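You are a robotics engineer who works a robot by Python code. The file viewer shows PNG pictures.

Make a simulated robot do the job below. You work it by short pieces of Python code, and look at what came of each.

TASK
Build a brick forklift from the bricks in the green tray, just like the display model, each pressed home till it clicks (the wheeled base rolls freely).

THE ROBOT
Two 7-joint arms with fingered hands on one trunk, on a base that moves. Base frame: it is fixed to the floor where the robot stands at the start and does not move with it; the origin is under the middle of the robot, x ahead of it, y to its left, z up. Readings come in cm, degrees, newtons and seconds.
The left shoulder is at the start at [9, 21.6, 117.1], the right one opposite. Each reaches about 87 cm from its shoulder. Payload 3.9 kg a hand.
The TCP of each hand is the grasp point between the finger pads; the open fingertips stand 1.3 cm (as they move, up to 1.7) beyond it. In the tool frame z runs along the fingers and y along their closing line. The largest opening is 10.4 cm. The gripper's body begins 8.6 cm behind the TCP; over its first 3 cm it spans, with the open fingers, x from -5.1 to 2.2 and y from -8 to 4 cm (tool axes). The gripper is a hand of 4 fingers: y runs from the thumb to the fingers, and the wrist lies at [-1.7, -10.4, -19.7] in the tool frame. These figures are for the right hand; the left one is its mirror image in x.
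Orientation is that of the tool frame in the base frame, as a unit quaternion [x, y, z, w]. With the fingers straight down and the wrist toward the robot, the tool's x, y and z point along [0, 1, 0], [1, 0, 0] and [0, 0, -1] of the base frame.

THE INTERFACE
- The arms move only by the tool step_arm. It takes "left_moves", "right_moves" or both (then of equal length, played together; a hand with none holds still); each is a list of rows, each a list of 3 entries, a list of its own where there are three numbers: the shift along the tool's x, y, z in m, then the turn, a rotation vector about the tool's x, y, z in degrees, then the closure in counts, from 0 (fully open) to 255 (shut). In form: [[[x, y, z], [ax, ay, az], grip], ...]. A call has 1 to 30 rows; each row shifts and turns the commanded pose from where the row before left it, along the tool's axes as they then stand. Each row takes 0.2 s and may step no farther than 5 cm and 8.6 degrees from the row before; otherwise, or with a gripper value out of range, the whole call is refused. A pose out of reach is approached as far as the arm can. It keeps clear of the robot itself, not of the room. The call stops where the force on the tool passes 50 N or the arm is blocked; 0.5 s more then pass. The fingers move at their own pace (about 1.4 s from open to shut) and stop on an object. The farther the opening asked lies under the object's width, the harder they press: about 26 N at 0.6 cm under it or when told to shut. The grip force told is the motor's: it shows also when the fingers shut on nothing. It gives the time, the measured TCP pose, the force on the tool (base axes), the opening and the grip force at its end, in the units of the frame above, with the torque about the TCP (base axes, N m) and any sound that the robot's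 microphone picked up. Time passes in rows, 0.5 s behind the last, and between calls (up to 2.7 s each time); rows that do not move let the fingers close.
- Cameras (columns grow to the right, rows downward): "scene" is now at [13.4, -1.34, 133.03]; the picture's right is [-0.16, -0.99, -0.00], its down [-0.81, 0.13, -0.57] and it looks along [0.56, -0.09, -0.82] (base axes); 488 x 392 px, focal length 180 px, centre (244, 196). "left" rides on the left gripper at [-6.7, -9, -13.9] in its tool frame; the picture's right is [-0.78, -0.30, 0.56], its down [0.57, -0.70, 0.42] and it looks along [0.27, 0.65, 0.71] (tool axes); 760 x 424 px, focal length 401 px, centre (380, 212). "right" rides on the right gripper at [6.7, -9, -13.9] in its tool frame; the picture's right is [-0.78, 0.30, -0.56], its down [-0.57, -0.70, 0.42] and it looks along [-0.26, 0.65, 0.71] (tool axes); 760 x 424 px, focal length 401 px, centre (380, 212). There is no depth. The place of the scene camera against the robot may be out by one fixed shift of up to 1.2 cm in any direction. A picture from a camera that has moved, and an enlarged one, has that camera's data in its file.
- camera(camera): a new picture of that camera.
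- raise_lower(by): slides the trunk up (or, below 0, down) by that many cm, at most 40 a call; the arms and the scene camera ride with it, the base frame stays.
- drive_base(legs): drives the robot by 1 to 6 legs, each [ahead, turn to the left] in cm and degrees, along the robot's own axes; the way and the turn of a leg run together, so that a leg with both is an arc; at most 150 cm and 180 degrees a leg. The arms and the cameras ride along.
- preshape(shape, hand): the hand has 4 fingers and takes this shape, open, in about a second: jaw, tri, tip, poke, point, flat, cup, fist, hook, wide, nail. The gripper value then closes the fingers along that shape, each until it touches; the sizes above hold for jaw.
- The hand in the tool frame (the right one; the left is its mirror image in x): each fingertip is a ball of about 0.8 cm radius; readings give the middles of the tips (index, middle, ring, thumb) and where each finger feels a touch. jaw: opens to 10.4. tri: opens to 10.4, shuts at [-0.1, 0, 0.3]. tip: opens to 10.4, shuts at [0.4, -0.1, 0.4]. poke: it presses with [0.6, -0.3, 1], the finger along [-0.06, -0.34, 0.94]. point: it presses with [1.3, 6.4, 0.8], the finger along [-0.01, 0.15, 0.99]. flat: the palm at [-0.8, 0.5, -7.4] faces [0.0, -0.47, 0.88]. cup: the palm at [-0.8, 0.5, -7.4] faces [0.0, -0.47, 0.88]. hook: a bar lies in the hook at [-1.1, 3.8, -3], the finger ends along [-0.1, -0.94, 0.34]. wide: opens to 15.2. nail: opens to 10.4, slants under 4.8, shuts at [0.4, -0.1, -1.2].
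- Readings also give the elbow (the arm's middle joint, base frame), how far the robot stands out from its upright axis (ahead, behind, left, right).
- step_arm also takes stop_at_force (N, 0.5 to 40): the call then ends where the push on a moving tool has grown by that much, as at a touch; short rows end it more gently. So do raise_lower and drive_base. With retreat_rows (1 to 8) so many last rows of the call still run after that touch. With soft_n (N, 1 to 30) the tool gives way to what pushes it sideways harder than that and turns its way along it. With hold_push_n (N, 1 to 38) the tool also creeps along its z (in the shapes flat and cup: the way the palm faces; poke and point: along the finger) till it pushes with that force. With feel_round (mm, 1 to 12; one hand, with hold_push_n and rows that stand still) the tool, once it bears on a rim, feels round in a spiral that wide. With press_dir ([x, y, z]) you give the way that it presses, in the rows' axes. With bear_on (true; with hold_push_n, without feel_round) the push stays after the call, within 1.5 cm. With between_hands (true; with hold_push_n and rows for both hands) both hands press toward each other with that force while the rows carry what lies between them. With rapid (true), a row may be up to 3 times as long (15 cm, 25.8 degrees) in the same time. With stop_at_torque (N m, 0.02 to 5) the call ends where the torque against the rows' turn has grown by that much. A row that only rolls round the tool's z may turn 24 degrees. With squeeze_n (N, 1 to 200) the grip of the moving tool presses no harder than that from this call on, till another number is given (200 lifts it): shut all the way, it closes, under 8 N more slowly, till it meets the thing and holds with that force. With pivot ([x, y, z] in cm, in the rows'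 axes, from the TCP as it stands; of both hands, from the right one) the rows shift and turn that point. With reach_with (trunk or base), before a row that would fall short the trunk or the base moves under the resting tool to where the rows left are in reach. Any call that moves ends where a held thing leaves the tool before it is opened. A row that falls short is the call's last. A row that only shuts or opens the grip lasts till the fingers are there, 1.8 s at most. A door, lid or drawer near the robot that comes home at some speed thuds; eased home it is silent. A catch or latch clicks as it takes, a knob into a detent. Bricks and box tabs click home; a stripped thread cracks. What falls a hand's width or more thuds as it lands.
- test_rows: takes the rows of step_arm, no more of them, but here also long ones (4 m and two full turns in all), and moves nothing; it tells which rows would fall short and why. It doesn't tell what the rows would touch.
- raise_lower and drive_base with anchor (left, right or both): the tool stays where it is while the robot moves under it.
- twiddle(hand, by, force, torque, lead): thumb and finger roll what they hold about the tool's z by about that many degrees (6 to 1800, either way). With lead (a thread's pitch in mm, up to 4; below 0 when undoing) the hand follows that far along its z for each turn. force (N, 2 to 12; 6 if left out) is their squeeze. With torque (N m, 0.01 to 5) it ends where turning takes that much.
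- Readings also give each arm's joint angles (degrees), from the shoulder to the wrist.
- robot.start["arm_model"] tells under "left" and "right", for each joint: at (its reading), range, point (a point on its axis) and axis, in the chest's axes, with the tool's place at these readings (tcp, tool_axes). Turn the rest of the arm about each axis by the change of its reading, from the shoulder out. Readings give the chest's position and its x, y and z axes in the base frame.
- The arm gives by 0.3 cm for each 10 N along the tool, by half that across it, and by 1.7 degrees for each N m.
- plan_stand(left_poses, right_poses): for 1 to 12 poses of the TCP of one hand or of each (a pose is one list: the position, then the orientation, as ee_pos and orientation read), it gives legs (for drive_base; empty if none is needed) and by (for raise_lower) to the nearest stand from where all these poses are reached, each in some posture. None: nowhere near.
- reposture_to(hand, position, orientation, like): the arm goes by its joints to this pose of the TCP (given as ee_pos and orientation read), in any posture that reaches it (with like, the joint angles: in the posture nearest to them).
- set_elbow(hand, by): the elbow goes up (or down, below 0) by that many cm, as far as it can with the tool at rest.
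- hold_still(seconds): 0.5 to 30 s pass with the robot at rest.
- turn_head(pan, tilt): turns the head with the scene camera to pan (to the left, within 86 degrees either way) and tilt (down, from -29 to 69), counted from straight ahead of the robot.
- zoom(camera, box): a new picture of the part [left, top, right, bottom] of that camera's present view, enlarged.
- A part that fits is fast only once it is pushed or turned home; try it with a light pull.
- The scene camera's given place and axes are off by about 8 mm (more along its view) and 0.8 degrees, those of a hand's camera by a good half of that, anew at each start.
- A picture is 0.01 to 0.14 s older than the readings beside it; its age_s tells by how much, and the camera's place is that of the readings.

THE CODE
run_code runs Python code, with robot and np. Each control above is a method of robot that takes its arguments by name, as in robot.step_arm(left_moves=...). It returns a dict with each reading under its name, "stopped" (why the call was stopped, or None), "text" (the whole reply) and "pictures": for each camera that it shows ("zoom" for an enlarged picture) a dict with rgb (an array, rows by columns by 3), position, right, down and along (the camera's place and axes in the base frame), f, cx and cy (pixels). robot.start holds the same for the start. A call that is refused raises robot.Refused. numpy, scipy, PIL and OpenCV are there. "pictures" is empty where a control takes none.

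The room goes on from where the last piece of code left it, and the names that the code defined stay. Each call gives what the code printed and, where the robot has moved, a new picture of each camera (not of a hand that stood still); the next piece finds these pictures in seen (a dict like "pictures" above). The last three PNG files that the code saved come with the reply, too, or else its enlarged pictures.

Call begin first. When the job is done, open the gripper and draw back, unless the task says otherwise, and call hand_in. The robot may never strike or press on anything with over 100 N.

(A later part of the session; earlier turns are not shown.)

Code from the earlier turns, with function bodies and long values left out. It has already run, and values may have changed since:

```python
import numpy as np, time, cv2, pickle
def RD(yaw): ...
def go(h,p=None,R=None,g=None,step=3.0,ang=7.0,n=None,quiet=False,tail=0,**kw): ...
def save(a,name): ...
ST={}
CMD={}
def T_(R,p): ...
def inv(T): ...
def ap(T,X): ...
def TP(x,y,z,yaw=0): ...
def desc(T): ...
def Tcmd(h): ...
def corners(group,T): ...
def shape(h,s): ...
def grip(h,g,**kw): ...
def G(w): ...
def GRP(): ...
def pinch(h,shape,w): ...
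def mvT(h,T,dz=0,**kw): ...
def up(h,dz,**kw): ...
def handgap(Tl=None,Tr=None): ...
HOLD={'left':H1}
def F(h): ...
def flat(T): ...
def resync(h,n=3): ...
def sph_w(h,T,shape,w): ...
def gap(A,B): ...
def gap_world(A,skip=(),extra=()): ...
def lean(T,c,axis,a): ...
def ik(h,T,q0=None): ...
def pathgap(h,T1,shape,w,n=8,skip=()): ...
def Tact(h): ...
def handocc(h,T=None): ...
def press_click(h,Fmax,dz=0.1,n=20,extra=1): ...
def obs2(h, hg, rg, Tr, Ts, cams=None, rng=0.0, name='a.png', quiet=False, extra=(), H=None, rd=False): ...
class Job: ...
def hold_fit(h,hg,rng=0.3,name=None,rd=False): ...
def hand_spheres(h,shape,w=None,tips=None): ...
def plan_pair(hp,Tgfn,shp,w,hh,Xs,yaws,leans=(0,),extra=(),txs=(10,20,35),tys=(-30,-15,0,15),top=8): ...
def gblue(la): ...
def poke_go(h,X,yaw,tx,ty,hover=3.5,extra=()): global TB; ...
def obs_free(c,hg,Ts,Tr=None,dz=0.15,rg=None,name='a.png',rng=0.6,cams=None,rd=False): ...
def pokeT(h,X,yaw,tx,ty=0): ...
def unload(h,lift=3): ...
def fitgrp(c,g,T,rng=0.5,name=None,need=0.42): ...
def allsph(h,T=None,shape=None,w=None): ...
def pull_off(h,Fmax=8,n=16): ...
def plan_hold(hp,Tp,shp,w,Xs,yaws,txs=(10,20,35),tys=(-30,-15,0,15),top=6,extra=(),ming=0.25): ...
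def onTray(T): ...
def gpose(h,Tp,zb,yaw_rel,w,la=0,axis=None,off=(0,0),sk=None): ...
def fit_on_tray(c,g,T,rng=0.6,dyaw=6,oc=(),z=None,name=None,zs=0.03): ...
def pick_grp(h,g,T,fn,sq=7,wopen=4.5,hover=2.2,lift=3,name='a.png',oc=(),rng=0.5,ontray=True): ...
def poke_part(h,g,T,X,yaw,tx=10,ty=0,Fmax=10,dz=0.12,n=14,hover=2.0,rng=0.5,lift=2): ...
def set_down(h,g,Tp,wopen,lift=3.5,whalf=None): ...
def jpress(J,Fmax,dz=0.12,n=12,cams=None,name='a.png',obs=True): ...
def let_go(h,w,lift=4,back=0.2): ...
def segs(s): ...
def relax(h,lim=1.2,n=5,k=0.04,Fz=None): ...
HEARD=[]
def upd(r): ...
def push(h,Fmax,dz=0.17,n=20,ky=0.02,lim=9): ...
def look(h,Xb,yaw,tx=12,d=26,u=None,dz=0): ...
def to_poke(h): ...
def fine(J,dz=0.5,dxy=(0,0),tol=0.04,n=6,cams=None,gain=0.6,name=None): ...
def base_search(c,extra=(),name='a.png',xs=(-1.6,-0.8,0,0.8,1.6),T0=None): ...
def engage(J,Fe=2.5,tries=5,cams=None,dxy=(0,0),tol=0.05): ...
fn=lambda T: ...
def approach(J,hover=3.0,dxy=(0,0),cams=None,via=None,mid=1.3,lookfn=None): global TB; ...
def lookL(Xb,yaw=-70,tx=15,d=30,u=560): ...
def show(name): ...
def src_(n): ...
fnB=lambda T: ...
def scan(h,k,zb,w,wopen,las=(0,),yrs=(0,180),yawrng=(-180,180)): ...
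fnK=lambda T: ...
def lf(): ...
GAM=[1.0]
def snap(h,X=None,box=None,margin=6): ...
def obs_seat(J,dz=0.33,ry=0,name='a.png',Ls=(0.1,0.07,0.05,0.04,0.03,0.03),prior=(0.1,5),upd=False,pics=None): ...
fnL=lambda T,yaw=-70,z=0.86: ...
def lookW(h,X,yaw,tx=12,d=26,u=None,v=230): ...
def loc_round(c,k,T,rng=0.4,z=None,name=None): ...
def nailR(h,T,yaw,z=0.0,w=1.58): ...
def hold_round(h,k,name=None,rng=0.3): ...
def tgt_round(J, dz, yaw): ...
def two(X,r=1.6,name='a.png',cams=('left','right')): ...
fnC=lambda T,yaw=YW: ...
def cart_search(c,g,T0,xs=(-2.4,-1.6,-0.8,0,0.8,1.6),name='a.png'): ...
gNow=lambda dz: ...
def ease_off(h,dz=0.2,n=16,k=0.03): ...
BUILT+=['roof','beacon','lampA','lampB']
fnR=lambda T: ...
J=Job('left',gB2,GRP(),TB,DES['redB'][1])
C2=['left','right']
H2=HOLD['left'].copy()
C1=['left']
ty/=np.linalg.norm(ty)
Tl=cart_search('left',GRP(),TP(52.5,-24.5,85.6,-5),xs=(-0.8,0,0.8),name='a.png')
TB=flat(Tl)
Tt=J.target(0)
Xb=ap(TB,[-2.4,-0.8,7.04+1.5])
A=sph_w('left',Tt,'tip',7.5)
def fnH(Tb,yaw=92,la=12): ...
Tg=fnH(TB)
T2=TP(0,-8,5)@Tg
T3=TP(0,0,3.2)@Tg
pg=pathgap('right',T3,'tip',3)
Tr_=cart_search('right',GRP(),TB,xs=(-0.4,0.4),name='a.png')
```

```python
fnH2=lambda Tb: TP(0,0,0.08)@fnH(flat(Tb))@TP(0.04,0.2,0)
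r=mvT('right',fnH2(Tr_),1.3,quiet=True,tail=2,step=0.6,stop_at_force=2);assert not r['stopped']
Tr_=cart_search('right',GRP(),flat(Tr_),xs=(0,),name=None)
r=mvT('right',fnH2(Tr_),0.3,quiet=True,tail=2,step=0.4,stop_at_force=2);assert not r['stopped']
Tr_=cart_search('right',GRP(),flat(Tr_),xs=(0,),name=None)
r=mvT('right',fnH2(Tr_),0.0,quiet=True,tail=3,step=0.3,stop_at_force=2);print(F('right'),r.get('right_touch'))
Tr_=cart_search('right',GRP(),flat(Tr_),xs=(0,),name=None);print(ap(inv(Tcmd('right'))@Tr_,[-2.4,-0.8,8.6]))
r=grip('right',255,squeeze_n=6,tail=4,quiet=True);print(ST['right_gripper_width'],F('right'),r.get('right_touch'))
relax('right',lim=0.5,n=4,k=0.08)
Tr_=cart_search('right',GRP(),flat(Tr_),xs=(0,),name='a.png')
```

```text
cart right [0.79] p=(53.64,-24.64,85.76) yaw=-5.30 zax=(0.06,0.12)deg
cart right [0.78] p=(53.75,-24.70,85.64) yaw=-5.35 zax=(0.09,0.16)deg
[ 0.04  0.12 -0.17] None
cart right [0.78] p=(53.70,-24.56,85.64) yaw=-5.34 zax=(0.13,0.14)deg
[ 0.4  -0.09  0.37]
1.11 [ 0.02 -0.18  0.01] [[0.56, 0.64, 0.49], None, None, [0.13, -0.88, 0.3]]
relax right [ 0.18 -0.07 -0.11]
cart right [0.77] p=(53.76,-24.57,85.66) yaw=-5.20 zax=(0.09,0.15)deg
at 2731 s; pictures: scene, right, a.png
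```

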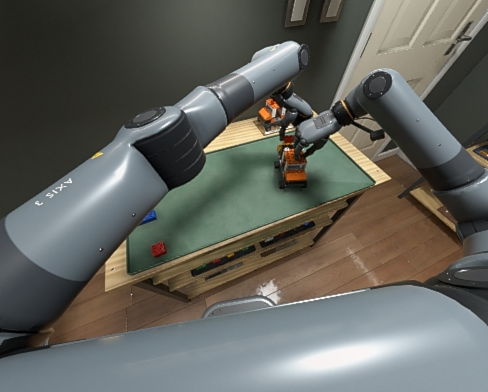

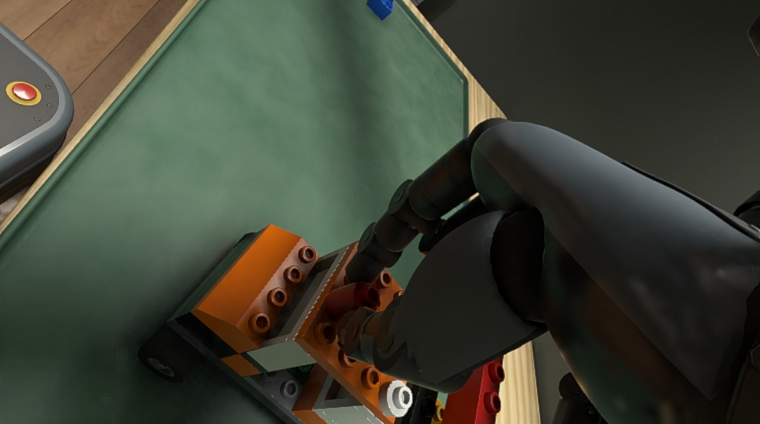

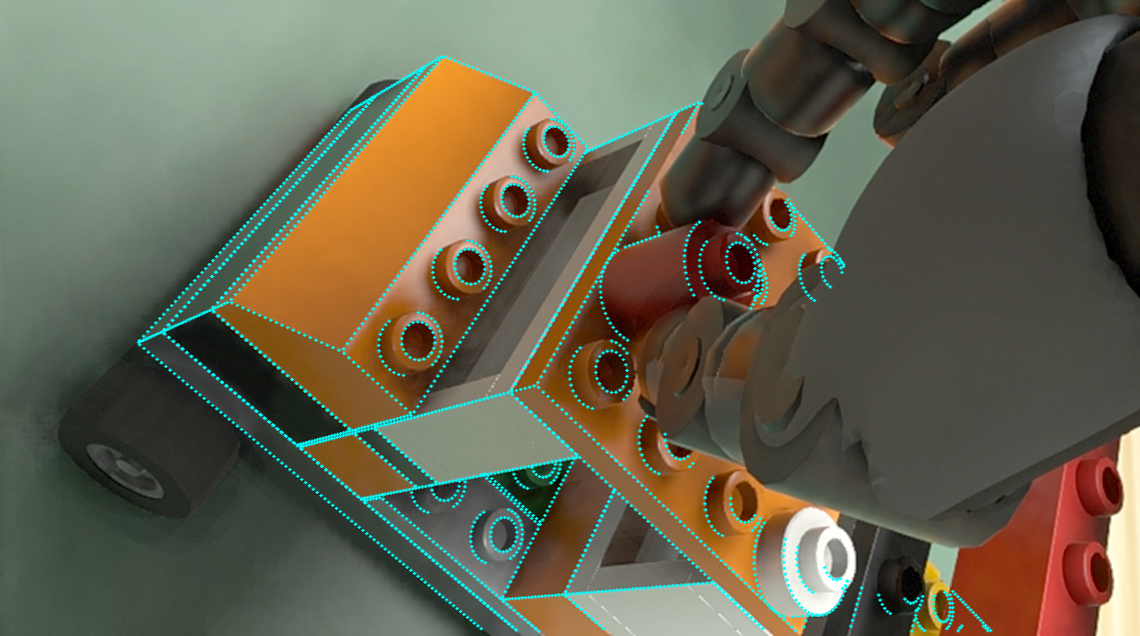

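```python
ax=flat(Tr_)[:3,0]
r=go('right',CMD['right'][0]-ax*2.5,step=0.25,tail=3,quiet=True,stop_at_force=3);print(F('right'),r['stopped'])
relax('right',lim=0.5,n=4,k=0.08,Fz=2.5)
Tr_=cart_search('right',GRP(),flat(Tr_)@TP(-2.5,0,0),xs=(0,),name=None)
J.Tr=flat(cart_search('left',GRP(),flat(Tr_),xs=(-0.4,0.4),name=None));TB=J.Tr.copy();HOLD['left']=H2.copy()
print(handgap(J.target(0),None),handgap(J.target(2),None))
J.to(1.6,rot=True);J.obs(cams=C1,rng=0.3,name='a.png');print(HOLD['left'][:3,3]-H2[:3,3],F('right'))
```

```text
right t=2731.8 p=[ 51.25 -25.12  94.56] yaw=92.5 err=[ 2.17 -0.32 -0.13] rerr=[0.2  0.01 0.21] F=[0.6, -0.6, 1.3] M=[0.0, 0.03, 0.0] w=1.12 gf=6.5 STOP:stopped in row 3 (right hand): the force on the tool changed by as much as was asked; the commanded pose now lies on the row's line, as far along as the tool got {'left_touch': [[-0.94, 2.98, 0.42], None, None, [-0.11, -3.3, 0.3]], 'right_touch': [[0.56, 0.64, 0.51], None, None, [0.08, -0.92, 0.3]], "right joints allow a turn about the tool's z of": [170.0, -70.0], 'stopped in row 3 (right hand)': "the force on the tool changed by as much as was asked; the commanded pose now lies on the row's line, as far along as the tool got"}
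[ 0.18 -0.07 -0.11] stopped in row 3 (right hand): the force on the tool changed by as much as was asked; the commanded pose now lies on the row's line, as far along as the tool got
relax right [ 0.22 -0.07  2.24]
cart right [0.28] p=(51.82,-24.56,85.50) yaw=-5.08 zax=(0.01,-0.14)deg
cart left [0.34, 0.34] p=(51.75,-24.47,85.64) yaw=-5.26 zax=(-0.13,0.37)deg
2.0 2.0
 [left ref inl=0.41 n=1775]
Traceback (most recent call last):
  File "code299", line 7, in <module>
    J.to(1.6,rot=True);J.obs(cams=C1,rng=0.3,name='a.png');print(HOLD['left'][:3,3]-H2[:3,3],F('right'))
                       ~~~~~^^^^^^^^^^^^^^^^^^^^^^^^^^^^^^
RuntimeError: poor ref fit
at 2737 s; pictures: scene, right, left, a.png
```

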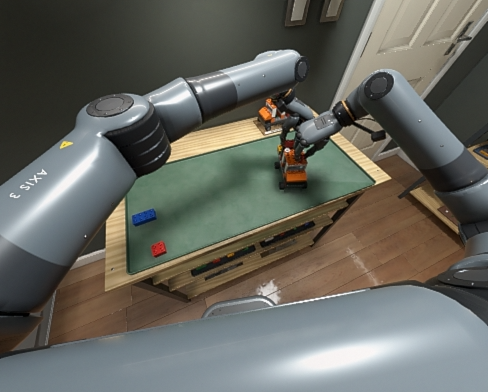

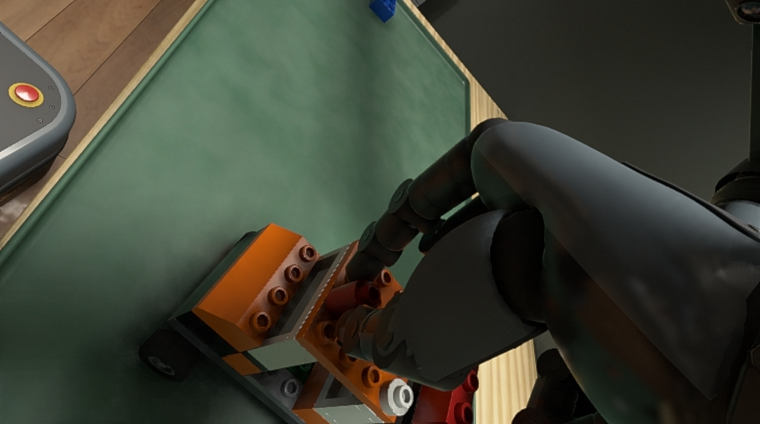

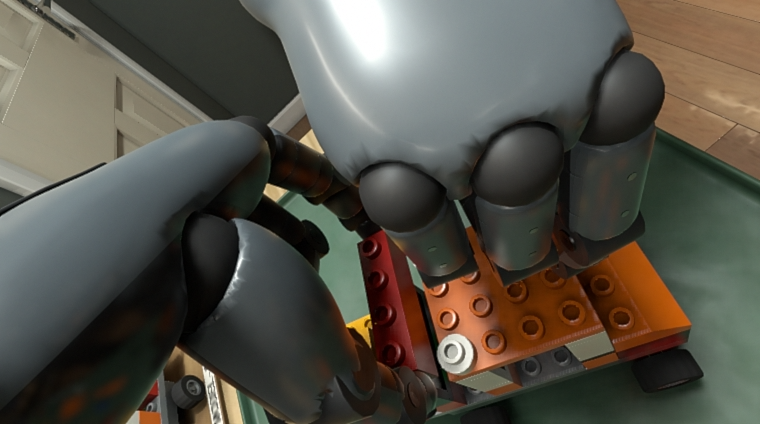

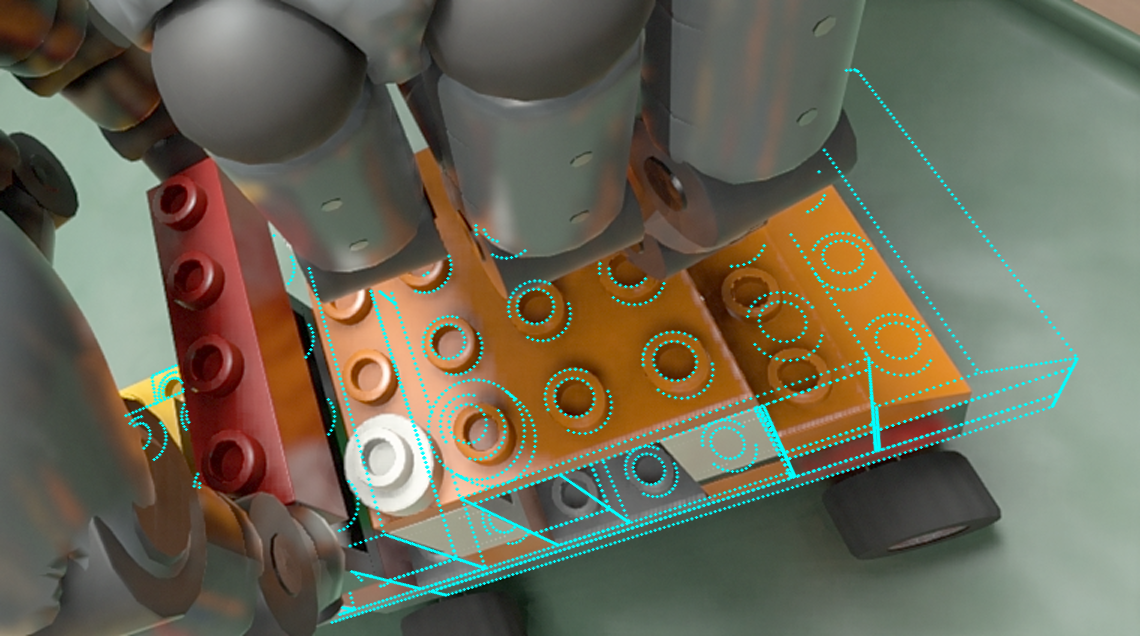

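```python
print(F('left'))
go('left',CMD['left'][0]+[0.6,0,0.5],step=0.3,quiet=True);go('left',CMD['left'][0]+ax*1.0,step=0.4,tail=2,quiet=True);print(F('left'),F('right'))
for i in range(5):
    go('right',CMD['right'][0]-ax*0.45,step=0.15,tail=3,quiet=True);f=F('right');print(f)
    if np.hypot(*f[:2])>2.5 or abs(f[2]-2)>3.5: break
relax('right',lim=0.5,n=4,k=0.08,Fz=2.5)
Tr_=cart_search('right',GRP(),TP(51.3,-24.4,85.6,-5.2),xs=(-0.8,0,0.8,1.6),name='a.png')
```

```text
[ 0.2  -0.37 -0.18]
[ 0.    0.18 -0.02] [-0.54 -0.86  3.18]
[0.11 0.22 1.21]
[ 0.11 -0.13  0.81]
[-0.48 -0.82  0.24]
[-0.11 -0.24  0.64]
[-0.33 -1.06  2.13]
relax right [0.02 0.39 1.41]
cart right [0.77, 0.77, 0.35, 0.33] p=(51.15,-24.56,85.50) yaw=-4.75 zax=(0.10,-0.04)deg
at 2748 s; pictures: scene, right, left, a.png
```

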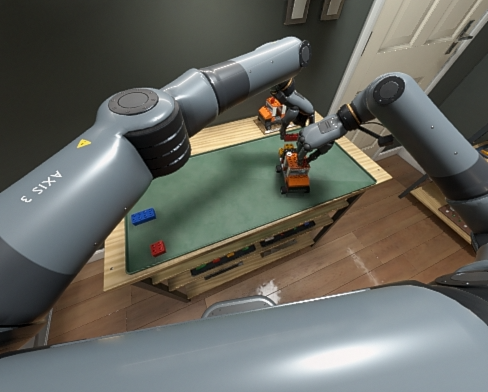

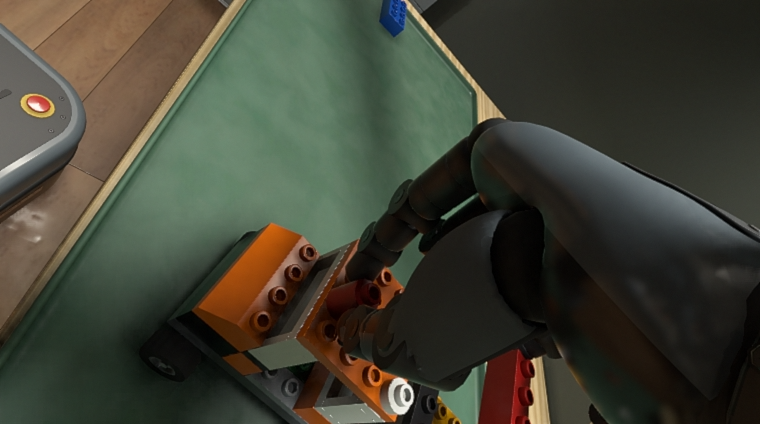

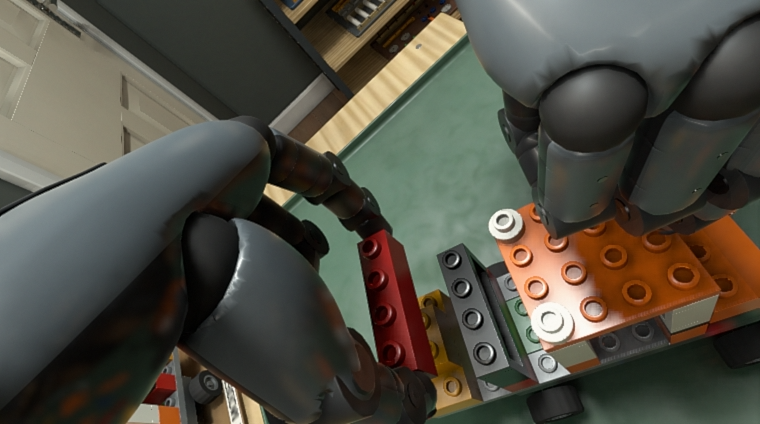

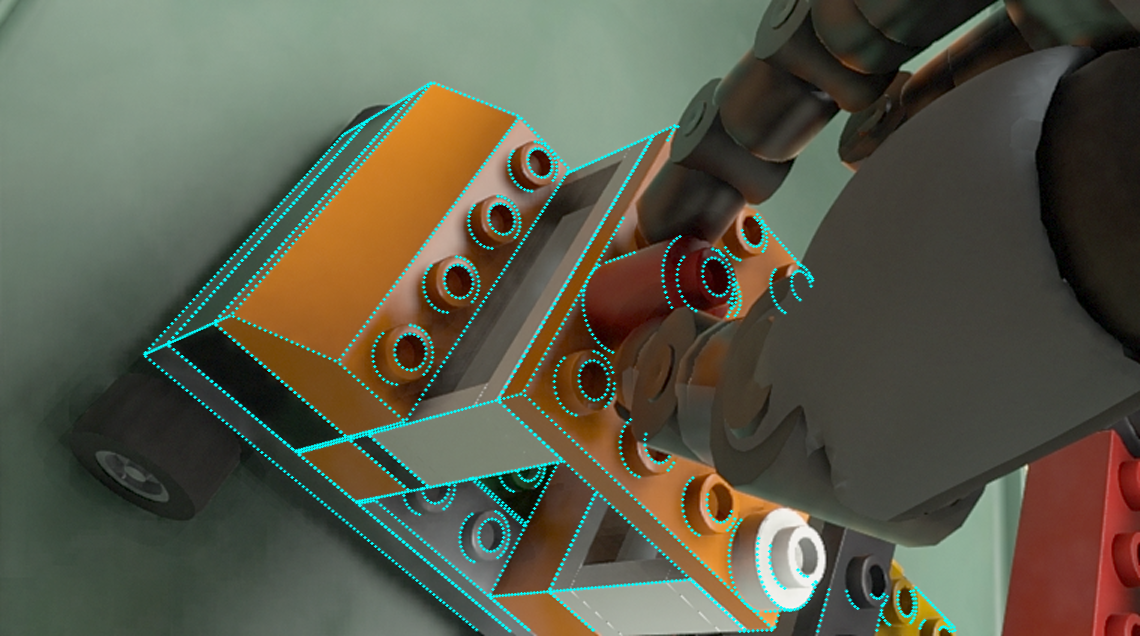

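```python
Tl=cart_search('left',GRP(),flat(Tr_),xs=(-0.4,0.4),name=None);J.Tr=flat(Tl);TB=J.Tr.copy();HOLD['left']=H2.copy()
assert abs(Tl[0,3]-Tr_[0,3])<0.6
print(handgap(J.target(0),None),handgap(J.target(2),None))
J.to(1.8,rot=True);J.obs(cams=C1,rng=0.3);print(HOLD['left'][:3,3]-H2[:3,3],F('right'))
J.to(0.9,rot=np.abs(J.a).max()>0.7);J.obs(cams=C2,name='a.png');print(HOLD['left'][:3,3]-H2[:3,3],F('right'))
```

```text
cart left [0.7, 0.7] p=(51.01,-24.43,85.52) yaw=-5.09 zax=(0.20,0.26)deg
2.9 3.4
obs d=[0.003, 0.021, 1.803] rot=[0.0, -0.0, -0.1] inl=0.87 sd=[0.02, 0.035, 0.045, 0.482, 0.261, 0.253] [left ref inl=0.78 n=1996] p=(51.01,-24.57,85.47) yaw=-4.89 zax=(0.20,0.30)deg
[0.03 0.06 0.06] [0.23 0.73 1.8 ]
obs d=[-0.031, 0.021, 0.948] rot=[0.69, -0.08, 0.12] inl=0.85 sd=[0.013, 0.025, 0.026, 0.408, 0.246, 0.199] [left ref inl=0.78 n=1951] [right ref inl=0.78 n=1690] p=(51.02,-24.54,85.48) yaw=-4.86 zax=(0.18,0.31)deg
[ 0.01 -0.01 -0.  ] [0.3  0.35 1.78]
at 2750 s; pictures: scene, left, a.png
```

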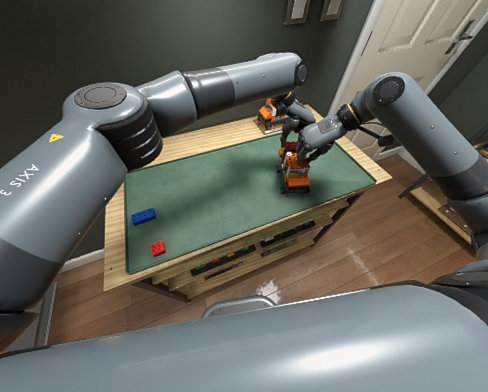

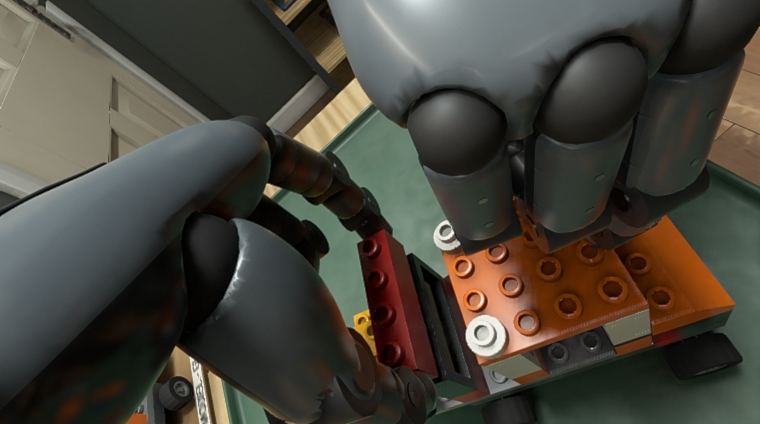

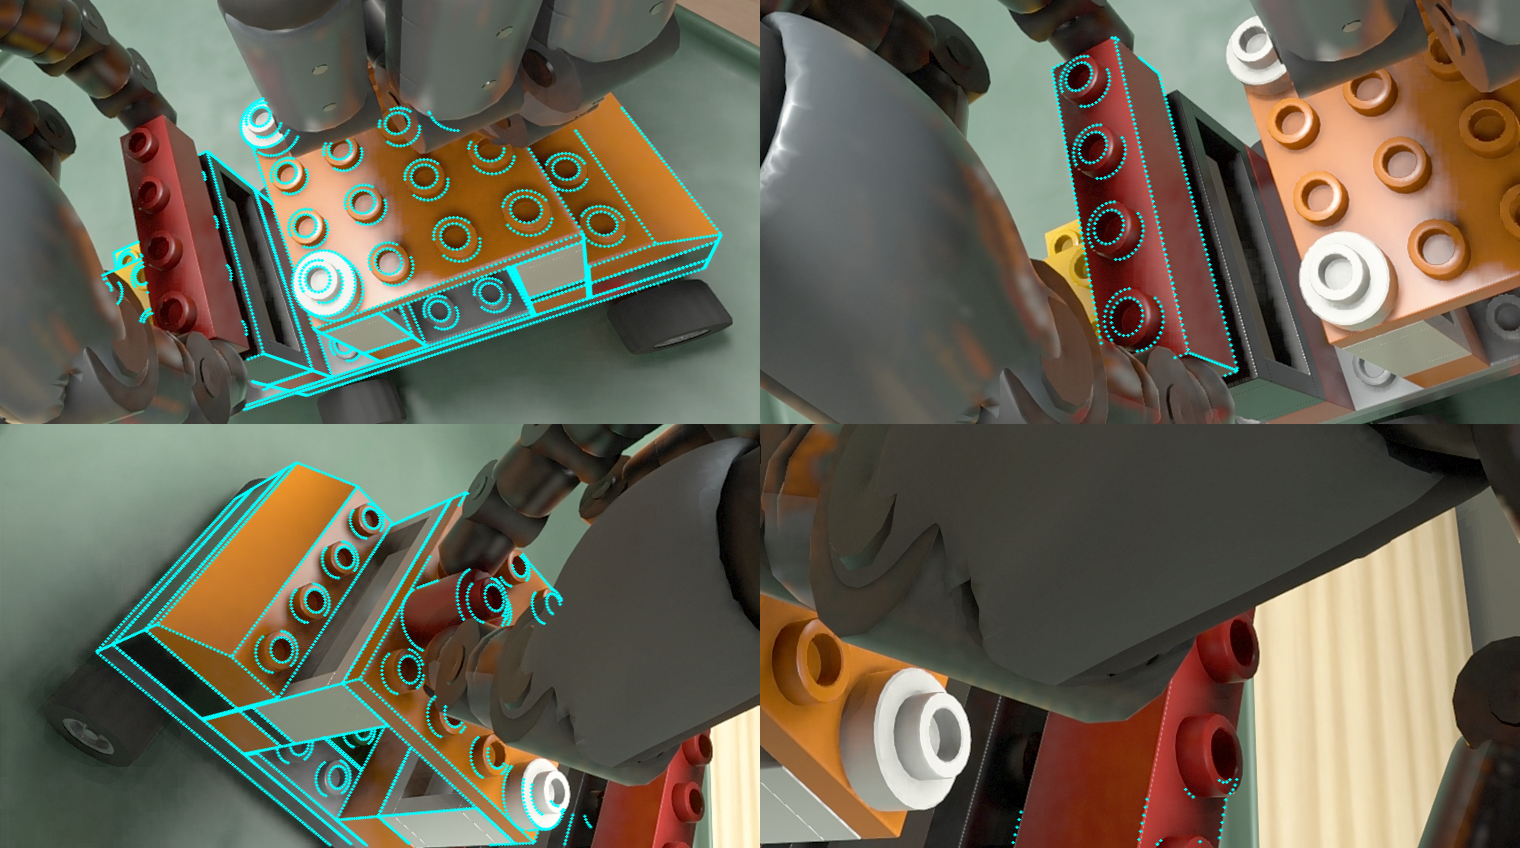

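```python
J.to(0.62,rot=False);J.obs(cams=C2)
print(engage(J,Fe=2.3,tries=1,cams=C2),F('right'))
```

```text
obs d=[0.06, -0.108, 0.608] rot=[0.45, -0.05, 0.06] inl=0.87 sd=[0.015, 0.029, 0.031, 0.451, 0.247, 0.215] [left ref inl=0.78 n=1952] [right ref inl=0.78 n=1688] p=(50.98,-24.44,85.48) yaw=-4.87 zax=(0.18,0.31)deg
obs d=[0.09, -0.015, 0.507] rot=[0.41, -0.09, 0.07] inl=0.87 sd=[0.015, 0.03, 0.032, 0.459, 0.248, 0.218] [left ref inl=0.78 n=1956] [right ref inl=0.79 n=1687] p=(50.90,-24.46,85.49) yaw=-4.89 zax=(0.19,0.30)deg
obs d=[-0.001, 0.016, 0.487] rot=[0.64, -0.14, 0.14] inl=0.87 sd=[0.014, 0.027, 0.029, 0.426, 0.242, 0.202] [left ref inl=0.77 n=1952] [right ref inl=0.78 n=1688] p=(50.94,-24.48,85.49) yaw=-4.86 zax=(0.19,0.31)deg
Fz [1.2, 2.2, 2.3, 3.7] last F [ 0.09 -1.67  3.71] M [-0.05, 0.02, 0.05] []
obs d=[0.005, -0.003, 0.3] rot=[0.71, -0.87, 0.12] inl=0.9 sd=[0.014, 0.026, 0.028, 0.392, 0.234, 0.186] [left ref inl=0.77 n=1970] [right ref inl=0.79 n=1682] p=(50.97,-24.46,85.40) yaw=-4.91 zax=(0.18,0.23)deg
True [-0.07  1.26  1.12]
at 2757 s; pictures: scene, left, a.png
```

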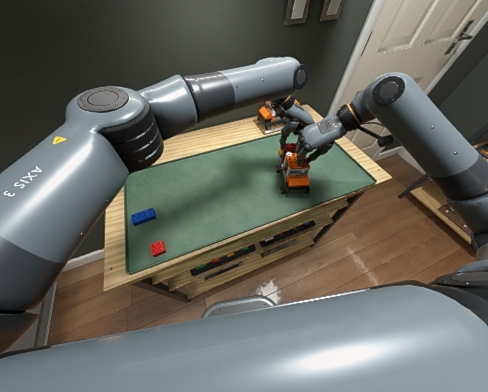

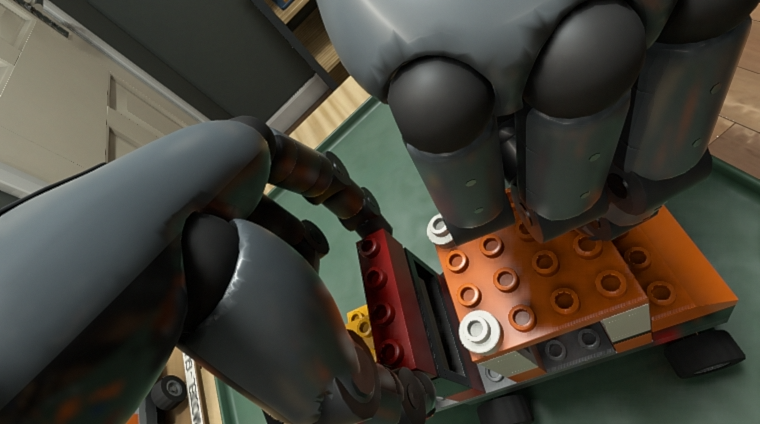

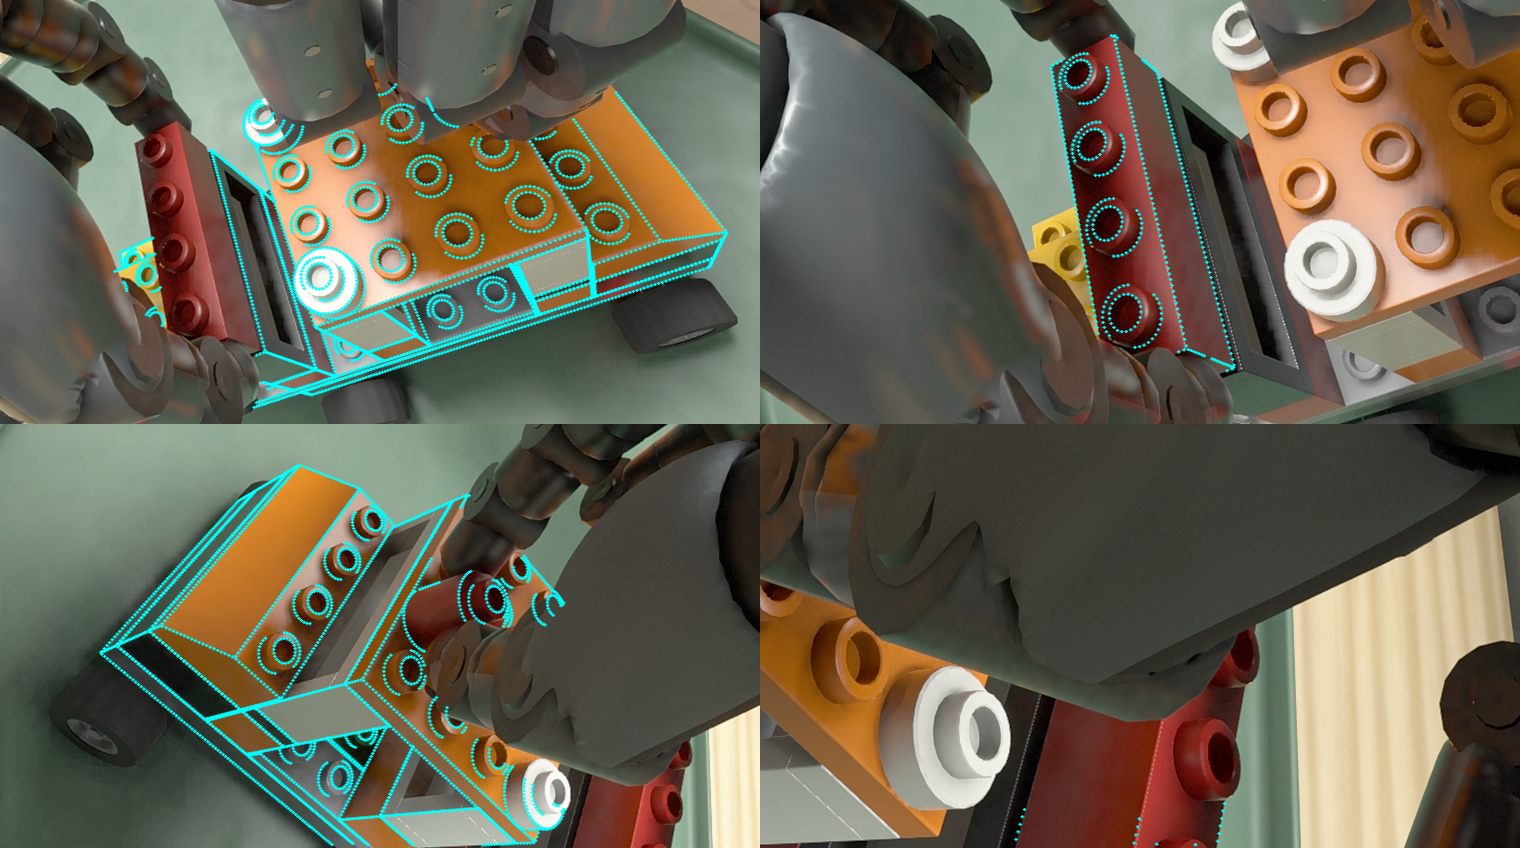

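```python
grip('left',255,squeeze_n=15,tail=3,quiet=True);print(ST['left_gripper_width'],F('left'),F('right'))
relax('left',lim=0.6,n=3,k=0.05)
up('right',-0.08,tail=3,quiet=True);print(F('right'))
for i in range(9):
    f=F('left');d=np.r_[0,np.clip(f[1]*0.04,-0.08,0.08)*(abs(f[1])>0.7),-0.18]
    r=go('left',CMD['left'][0]+d,tail=3,quiet=True);print(F('left'),F('right'),r.get('heard'))
    if r.get('heard') or F('left')[2]>16 or np.hypot(*F('right')[:2])>3.5: break
J.Tr[2,3]-=0.05*(F('left')[2]-3.7)
J.obs(cams=C2,name='a.png',rng=0.3)
```

```text
5.76 [-0.51 -1.52  3.83] [-0.06  0.77  0.82]
relax left [-0.26  0.19  4.57]
[0.46 0.2  1.94]
[-0.4  -0.06  7.41] [ 0.42 -0.13  1.39] None
[-1.03 -0.28  9.09] [ 0.75 -0.3   1.25] None
[-1.08 -0.37  9.81] [ 0.27 -0.24  1.41] None
   >>> heard click at 2765.0
[-0.57  0.37 10.68] [ 0.59 -0.7   1.09] click
obs d=[0.006, -0.009, -0.008] rot=[0.44, -0.33, 0.24] inl=0.88 sd=[0.016, 0.028, 0.033, 0.409, 0.26, 0.197] [left ref inl=0.79 n=1906] [right ref inl=0.79 n=1677] p=(50.89,-24.49,85.09) yaw=-4.86 zax=(0.18,0.18)deg
at 2765 s; pictures: scene, left, a.png
```

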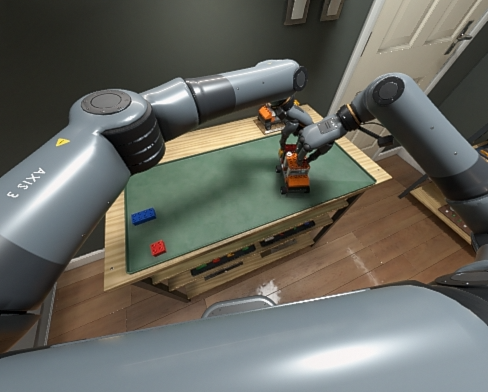

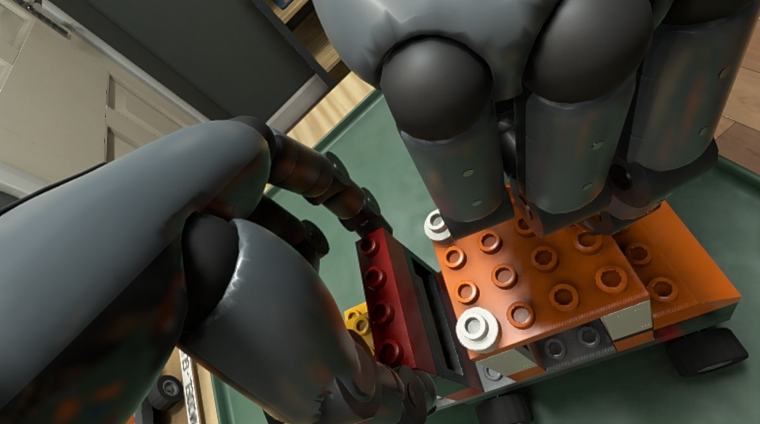

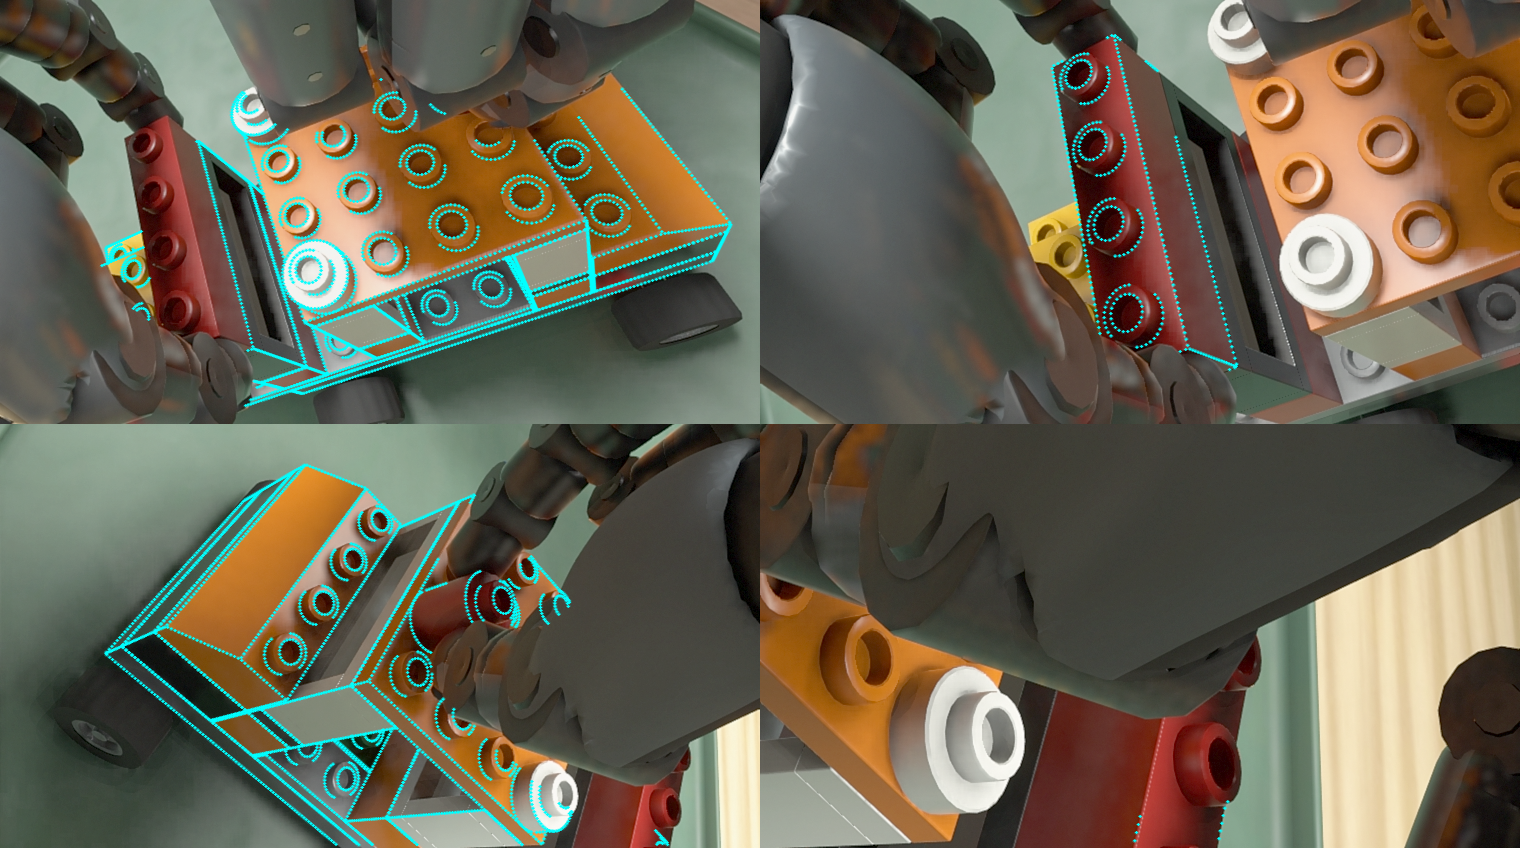

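```python
for i in range(5):
    f=F('left')
    if f[2]<2.5: break
    go('left',CMD['left'][0]+np.r_[0,np.clip(f[1]*0.04,-0.06,0.06),0.13],tail=3,quiet=True);print(F('left'),F('right'))
grip('left',G(6.25),tail=2,quiet=True);grip('left',G(7.5),tail=3,quiet=True);print(F('left'),F('right'))
up('left',3.5,step=0.5,quiet=True,tail=1);BUILT+=['redB']
relax('right',lim=0.4,n=3,k=0.08)
grip('right',G(1.5),tail=2,quiet=True);grip('right',G(2.8),tail=3,quiet=True);print(F('right'))
go('left',CMD['left'][0]+[1,9,3],step=1.5,quiet=True)
up('right',3.5,step=0.5,quiet=True,tail=2)
TB=flat(cart_search('right',GRP(),TP(51.1,-24.5,85.6,-4.8),xs=(-0.8,0,0.8),name='a.png'));print(HEARD[-3:])
```

```text
[-0.79  0.29 11.07] [ 0.74 -0.75  1.04]
[-0.06 -1.37  6.88] [-0.2   0.77  1.84]
[-0.26 -0.88  4.94] [0.46 0.   1.98]
[-0.46 -0.29  3.7 ] [0.28 0.11 1.83]
[-0.72 -0.6   1.23] [1.2  0.44 2.5 ]
[-0.03 -0.1  -0.15] [-0.02  0.28  2.49]
relax right [ 0.07 -0.08  3.57]
[ 0.05 -0.17  0.11]
cart right [0.8, 0.38, 0.22] p=(51.16,-24.47,85.56) yaw=-4.70 zax=(0.10,-0.04)deg
[(2489.6, 'click'), (2566.4, 'click'), (2765.0, 'click')]
at 2783 s; pictures: scene, right, left, a.png
```

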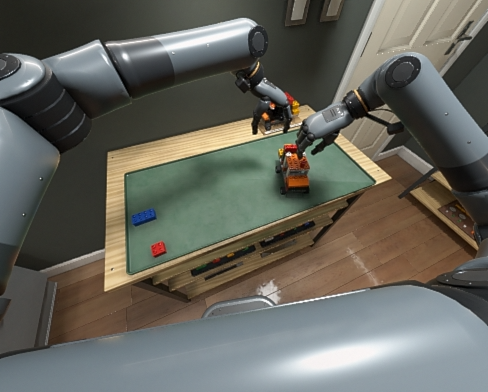

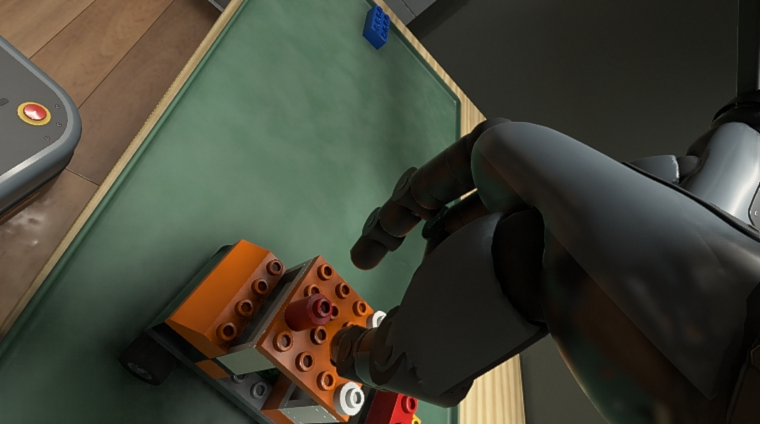

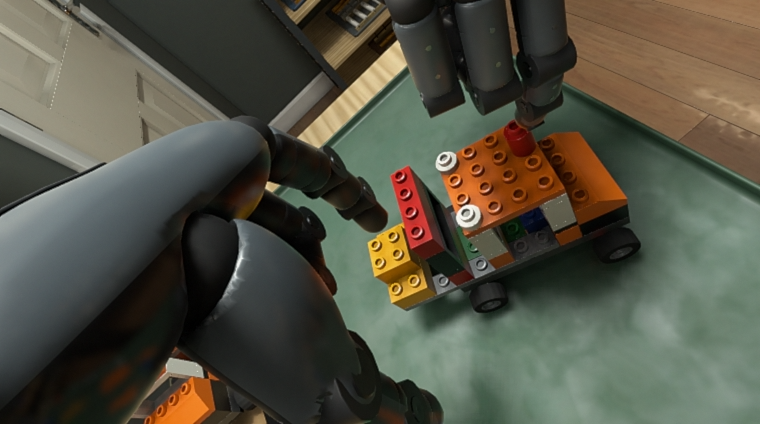

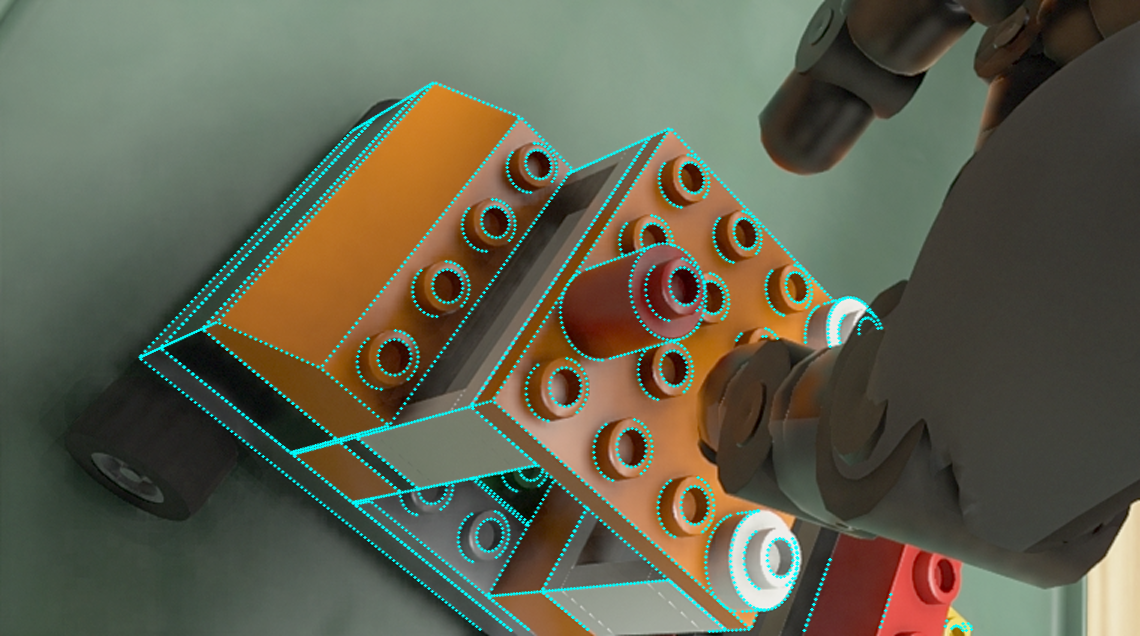

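```python
GAM[0]=0.7
X=ap(TB,[0.5,0,3.5])
TR=lookW('right',X,88,32,30,u=190);TL=lookW('left',X,-92,32,30,u=570)
print(np.round(TR[:3,3],1),np.round(TL[:3,3],1),handgap(TL,TR),ik('right',TR)[1:],ik('left',TL)[1:],gap_world(sph_w('right',TR,'tip',2.8)),gap_world(sph_w('left',TL,'tip',7.5)))
go('right',CMD['right'][0]+[0,-10,2],step=1.5,quiet=True)
pg=pathgap('right',TR,'tip',2.8);print(pg);assert pg.min()>2;mvT('right',TR,quiet=True,tail=2)
pg=pathgap('left',TL,'tip',7.5);print(pg);assert pg.min()>2;mvT('left',TL,quiet=True,tail=2)
resync('right');resync('left')
TV={}
for c,nm in (('right','a.png'),('left','b.png')):
    TV[c]=cart_search(c,GRP(),TB,xs=(-0.4,0.4),name=None)
    q=snap(c,corners(GRP(),TV[c]),margin=6);save(cv2.resize(q['rgb'],None,fx=2,fy=2,interpolation=cv2.INTER_CUBIC),nm)
```

```text
[ 59.9 -35.2  97.4] [ 61.  -14.1  97.8] 13.5 (0.006196609217740166, 11.618473917971002) (0.0009330047050556139, 41.431534418259275) 6.049968340862605 6.592266642638752
[9.96 5.87]
[10.46  4.9 ]
resync right [-0.27  0.07  0.12] [-0.31  0.02 -0.14]
resync left [-0.01 -0.26  0.13] [ 0.31 -0.14  0.01]
cart right [0.48, 0.48] p=(51.09,-24.41,85.68) yaw=-4.58 zax=(0.22,-0.13)deg
cart left [0.47, 0.47] p=(51.07,-24.59,85.61) yaw=-4.77 zax=(-0.07,-0.11)deg
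at 2792 s; pictures: scene, right, left, a.png, b.png
```

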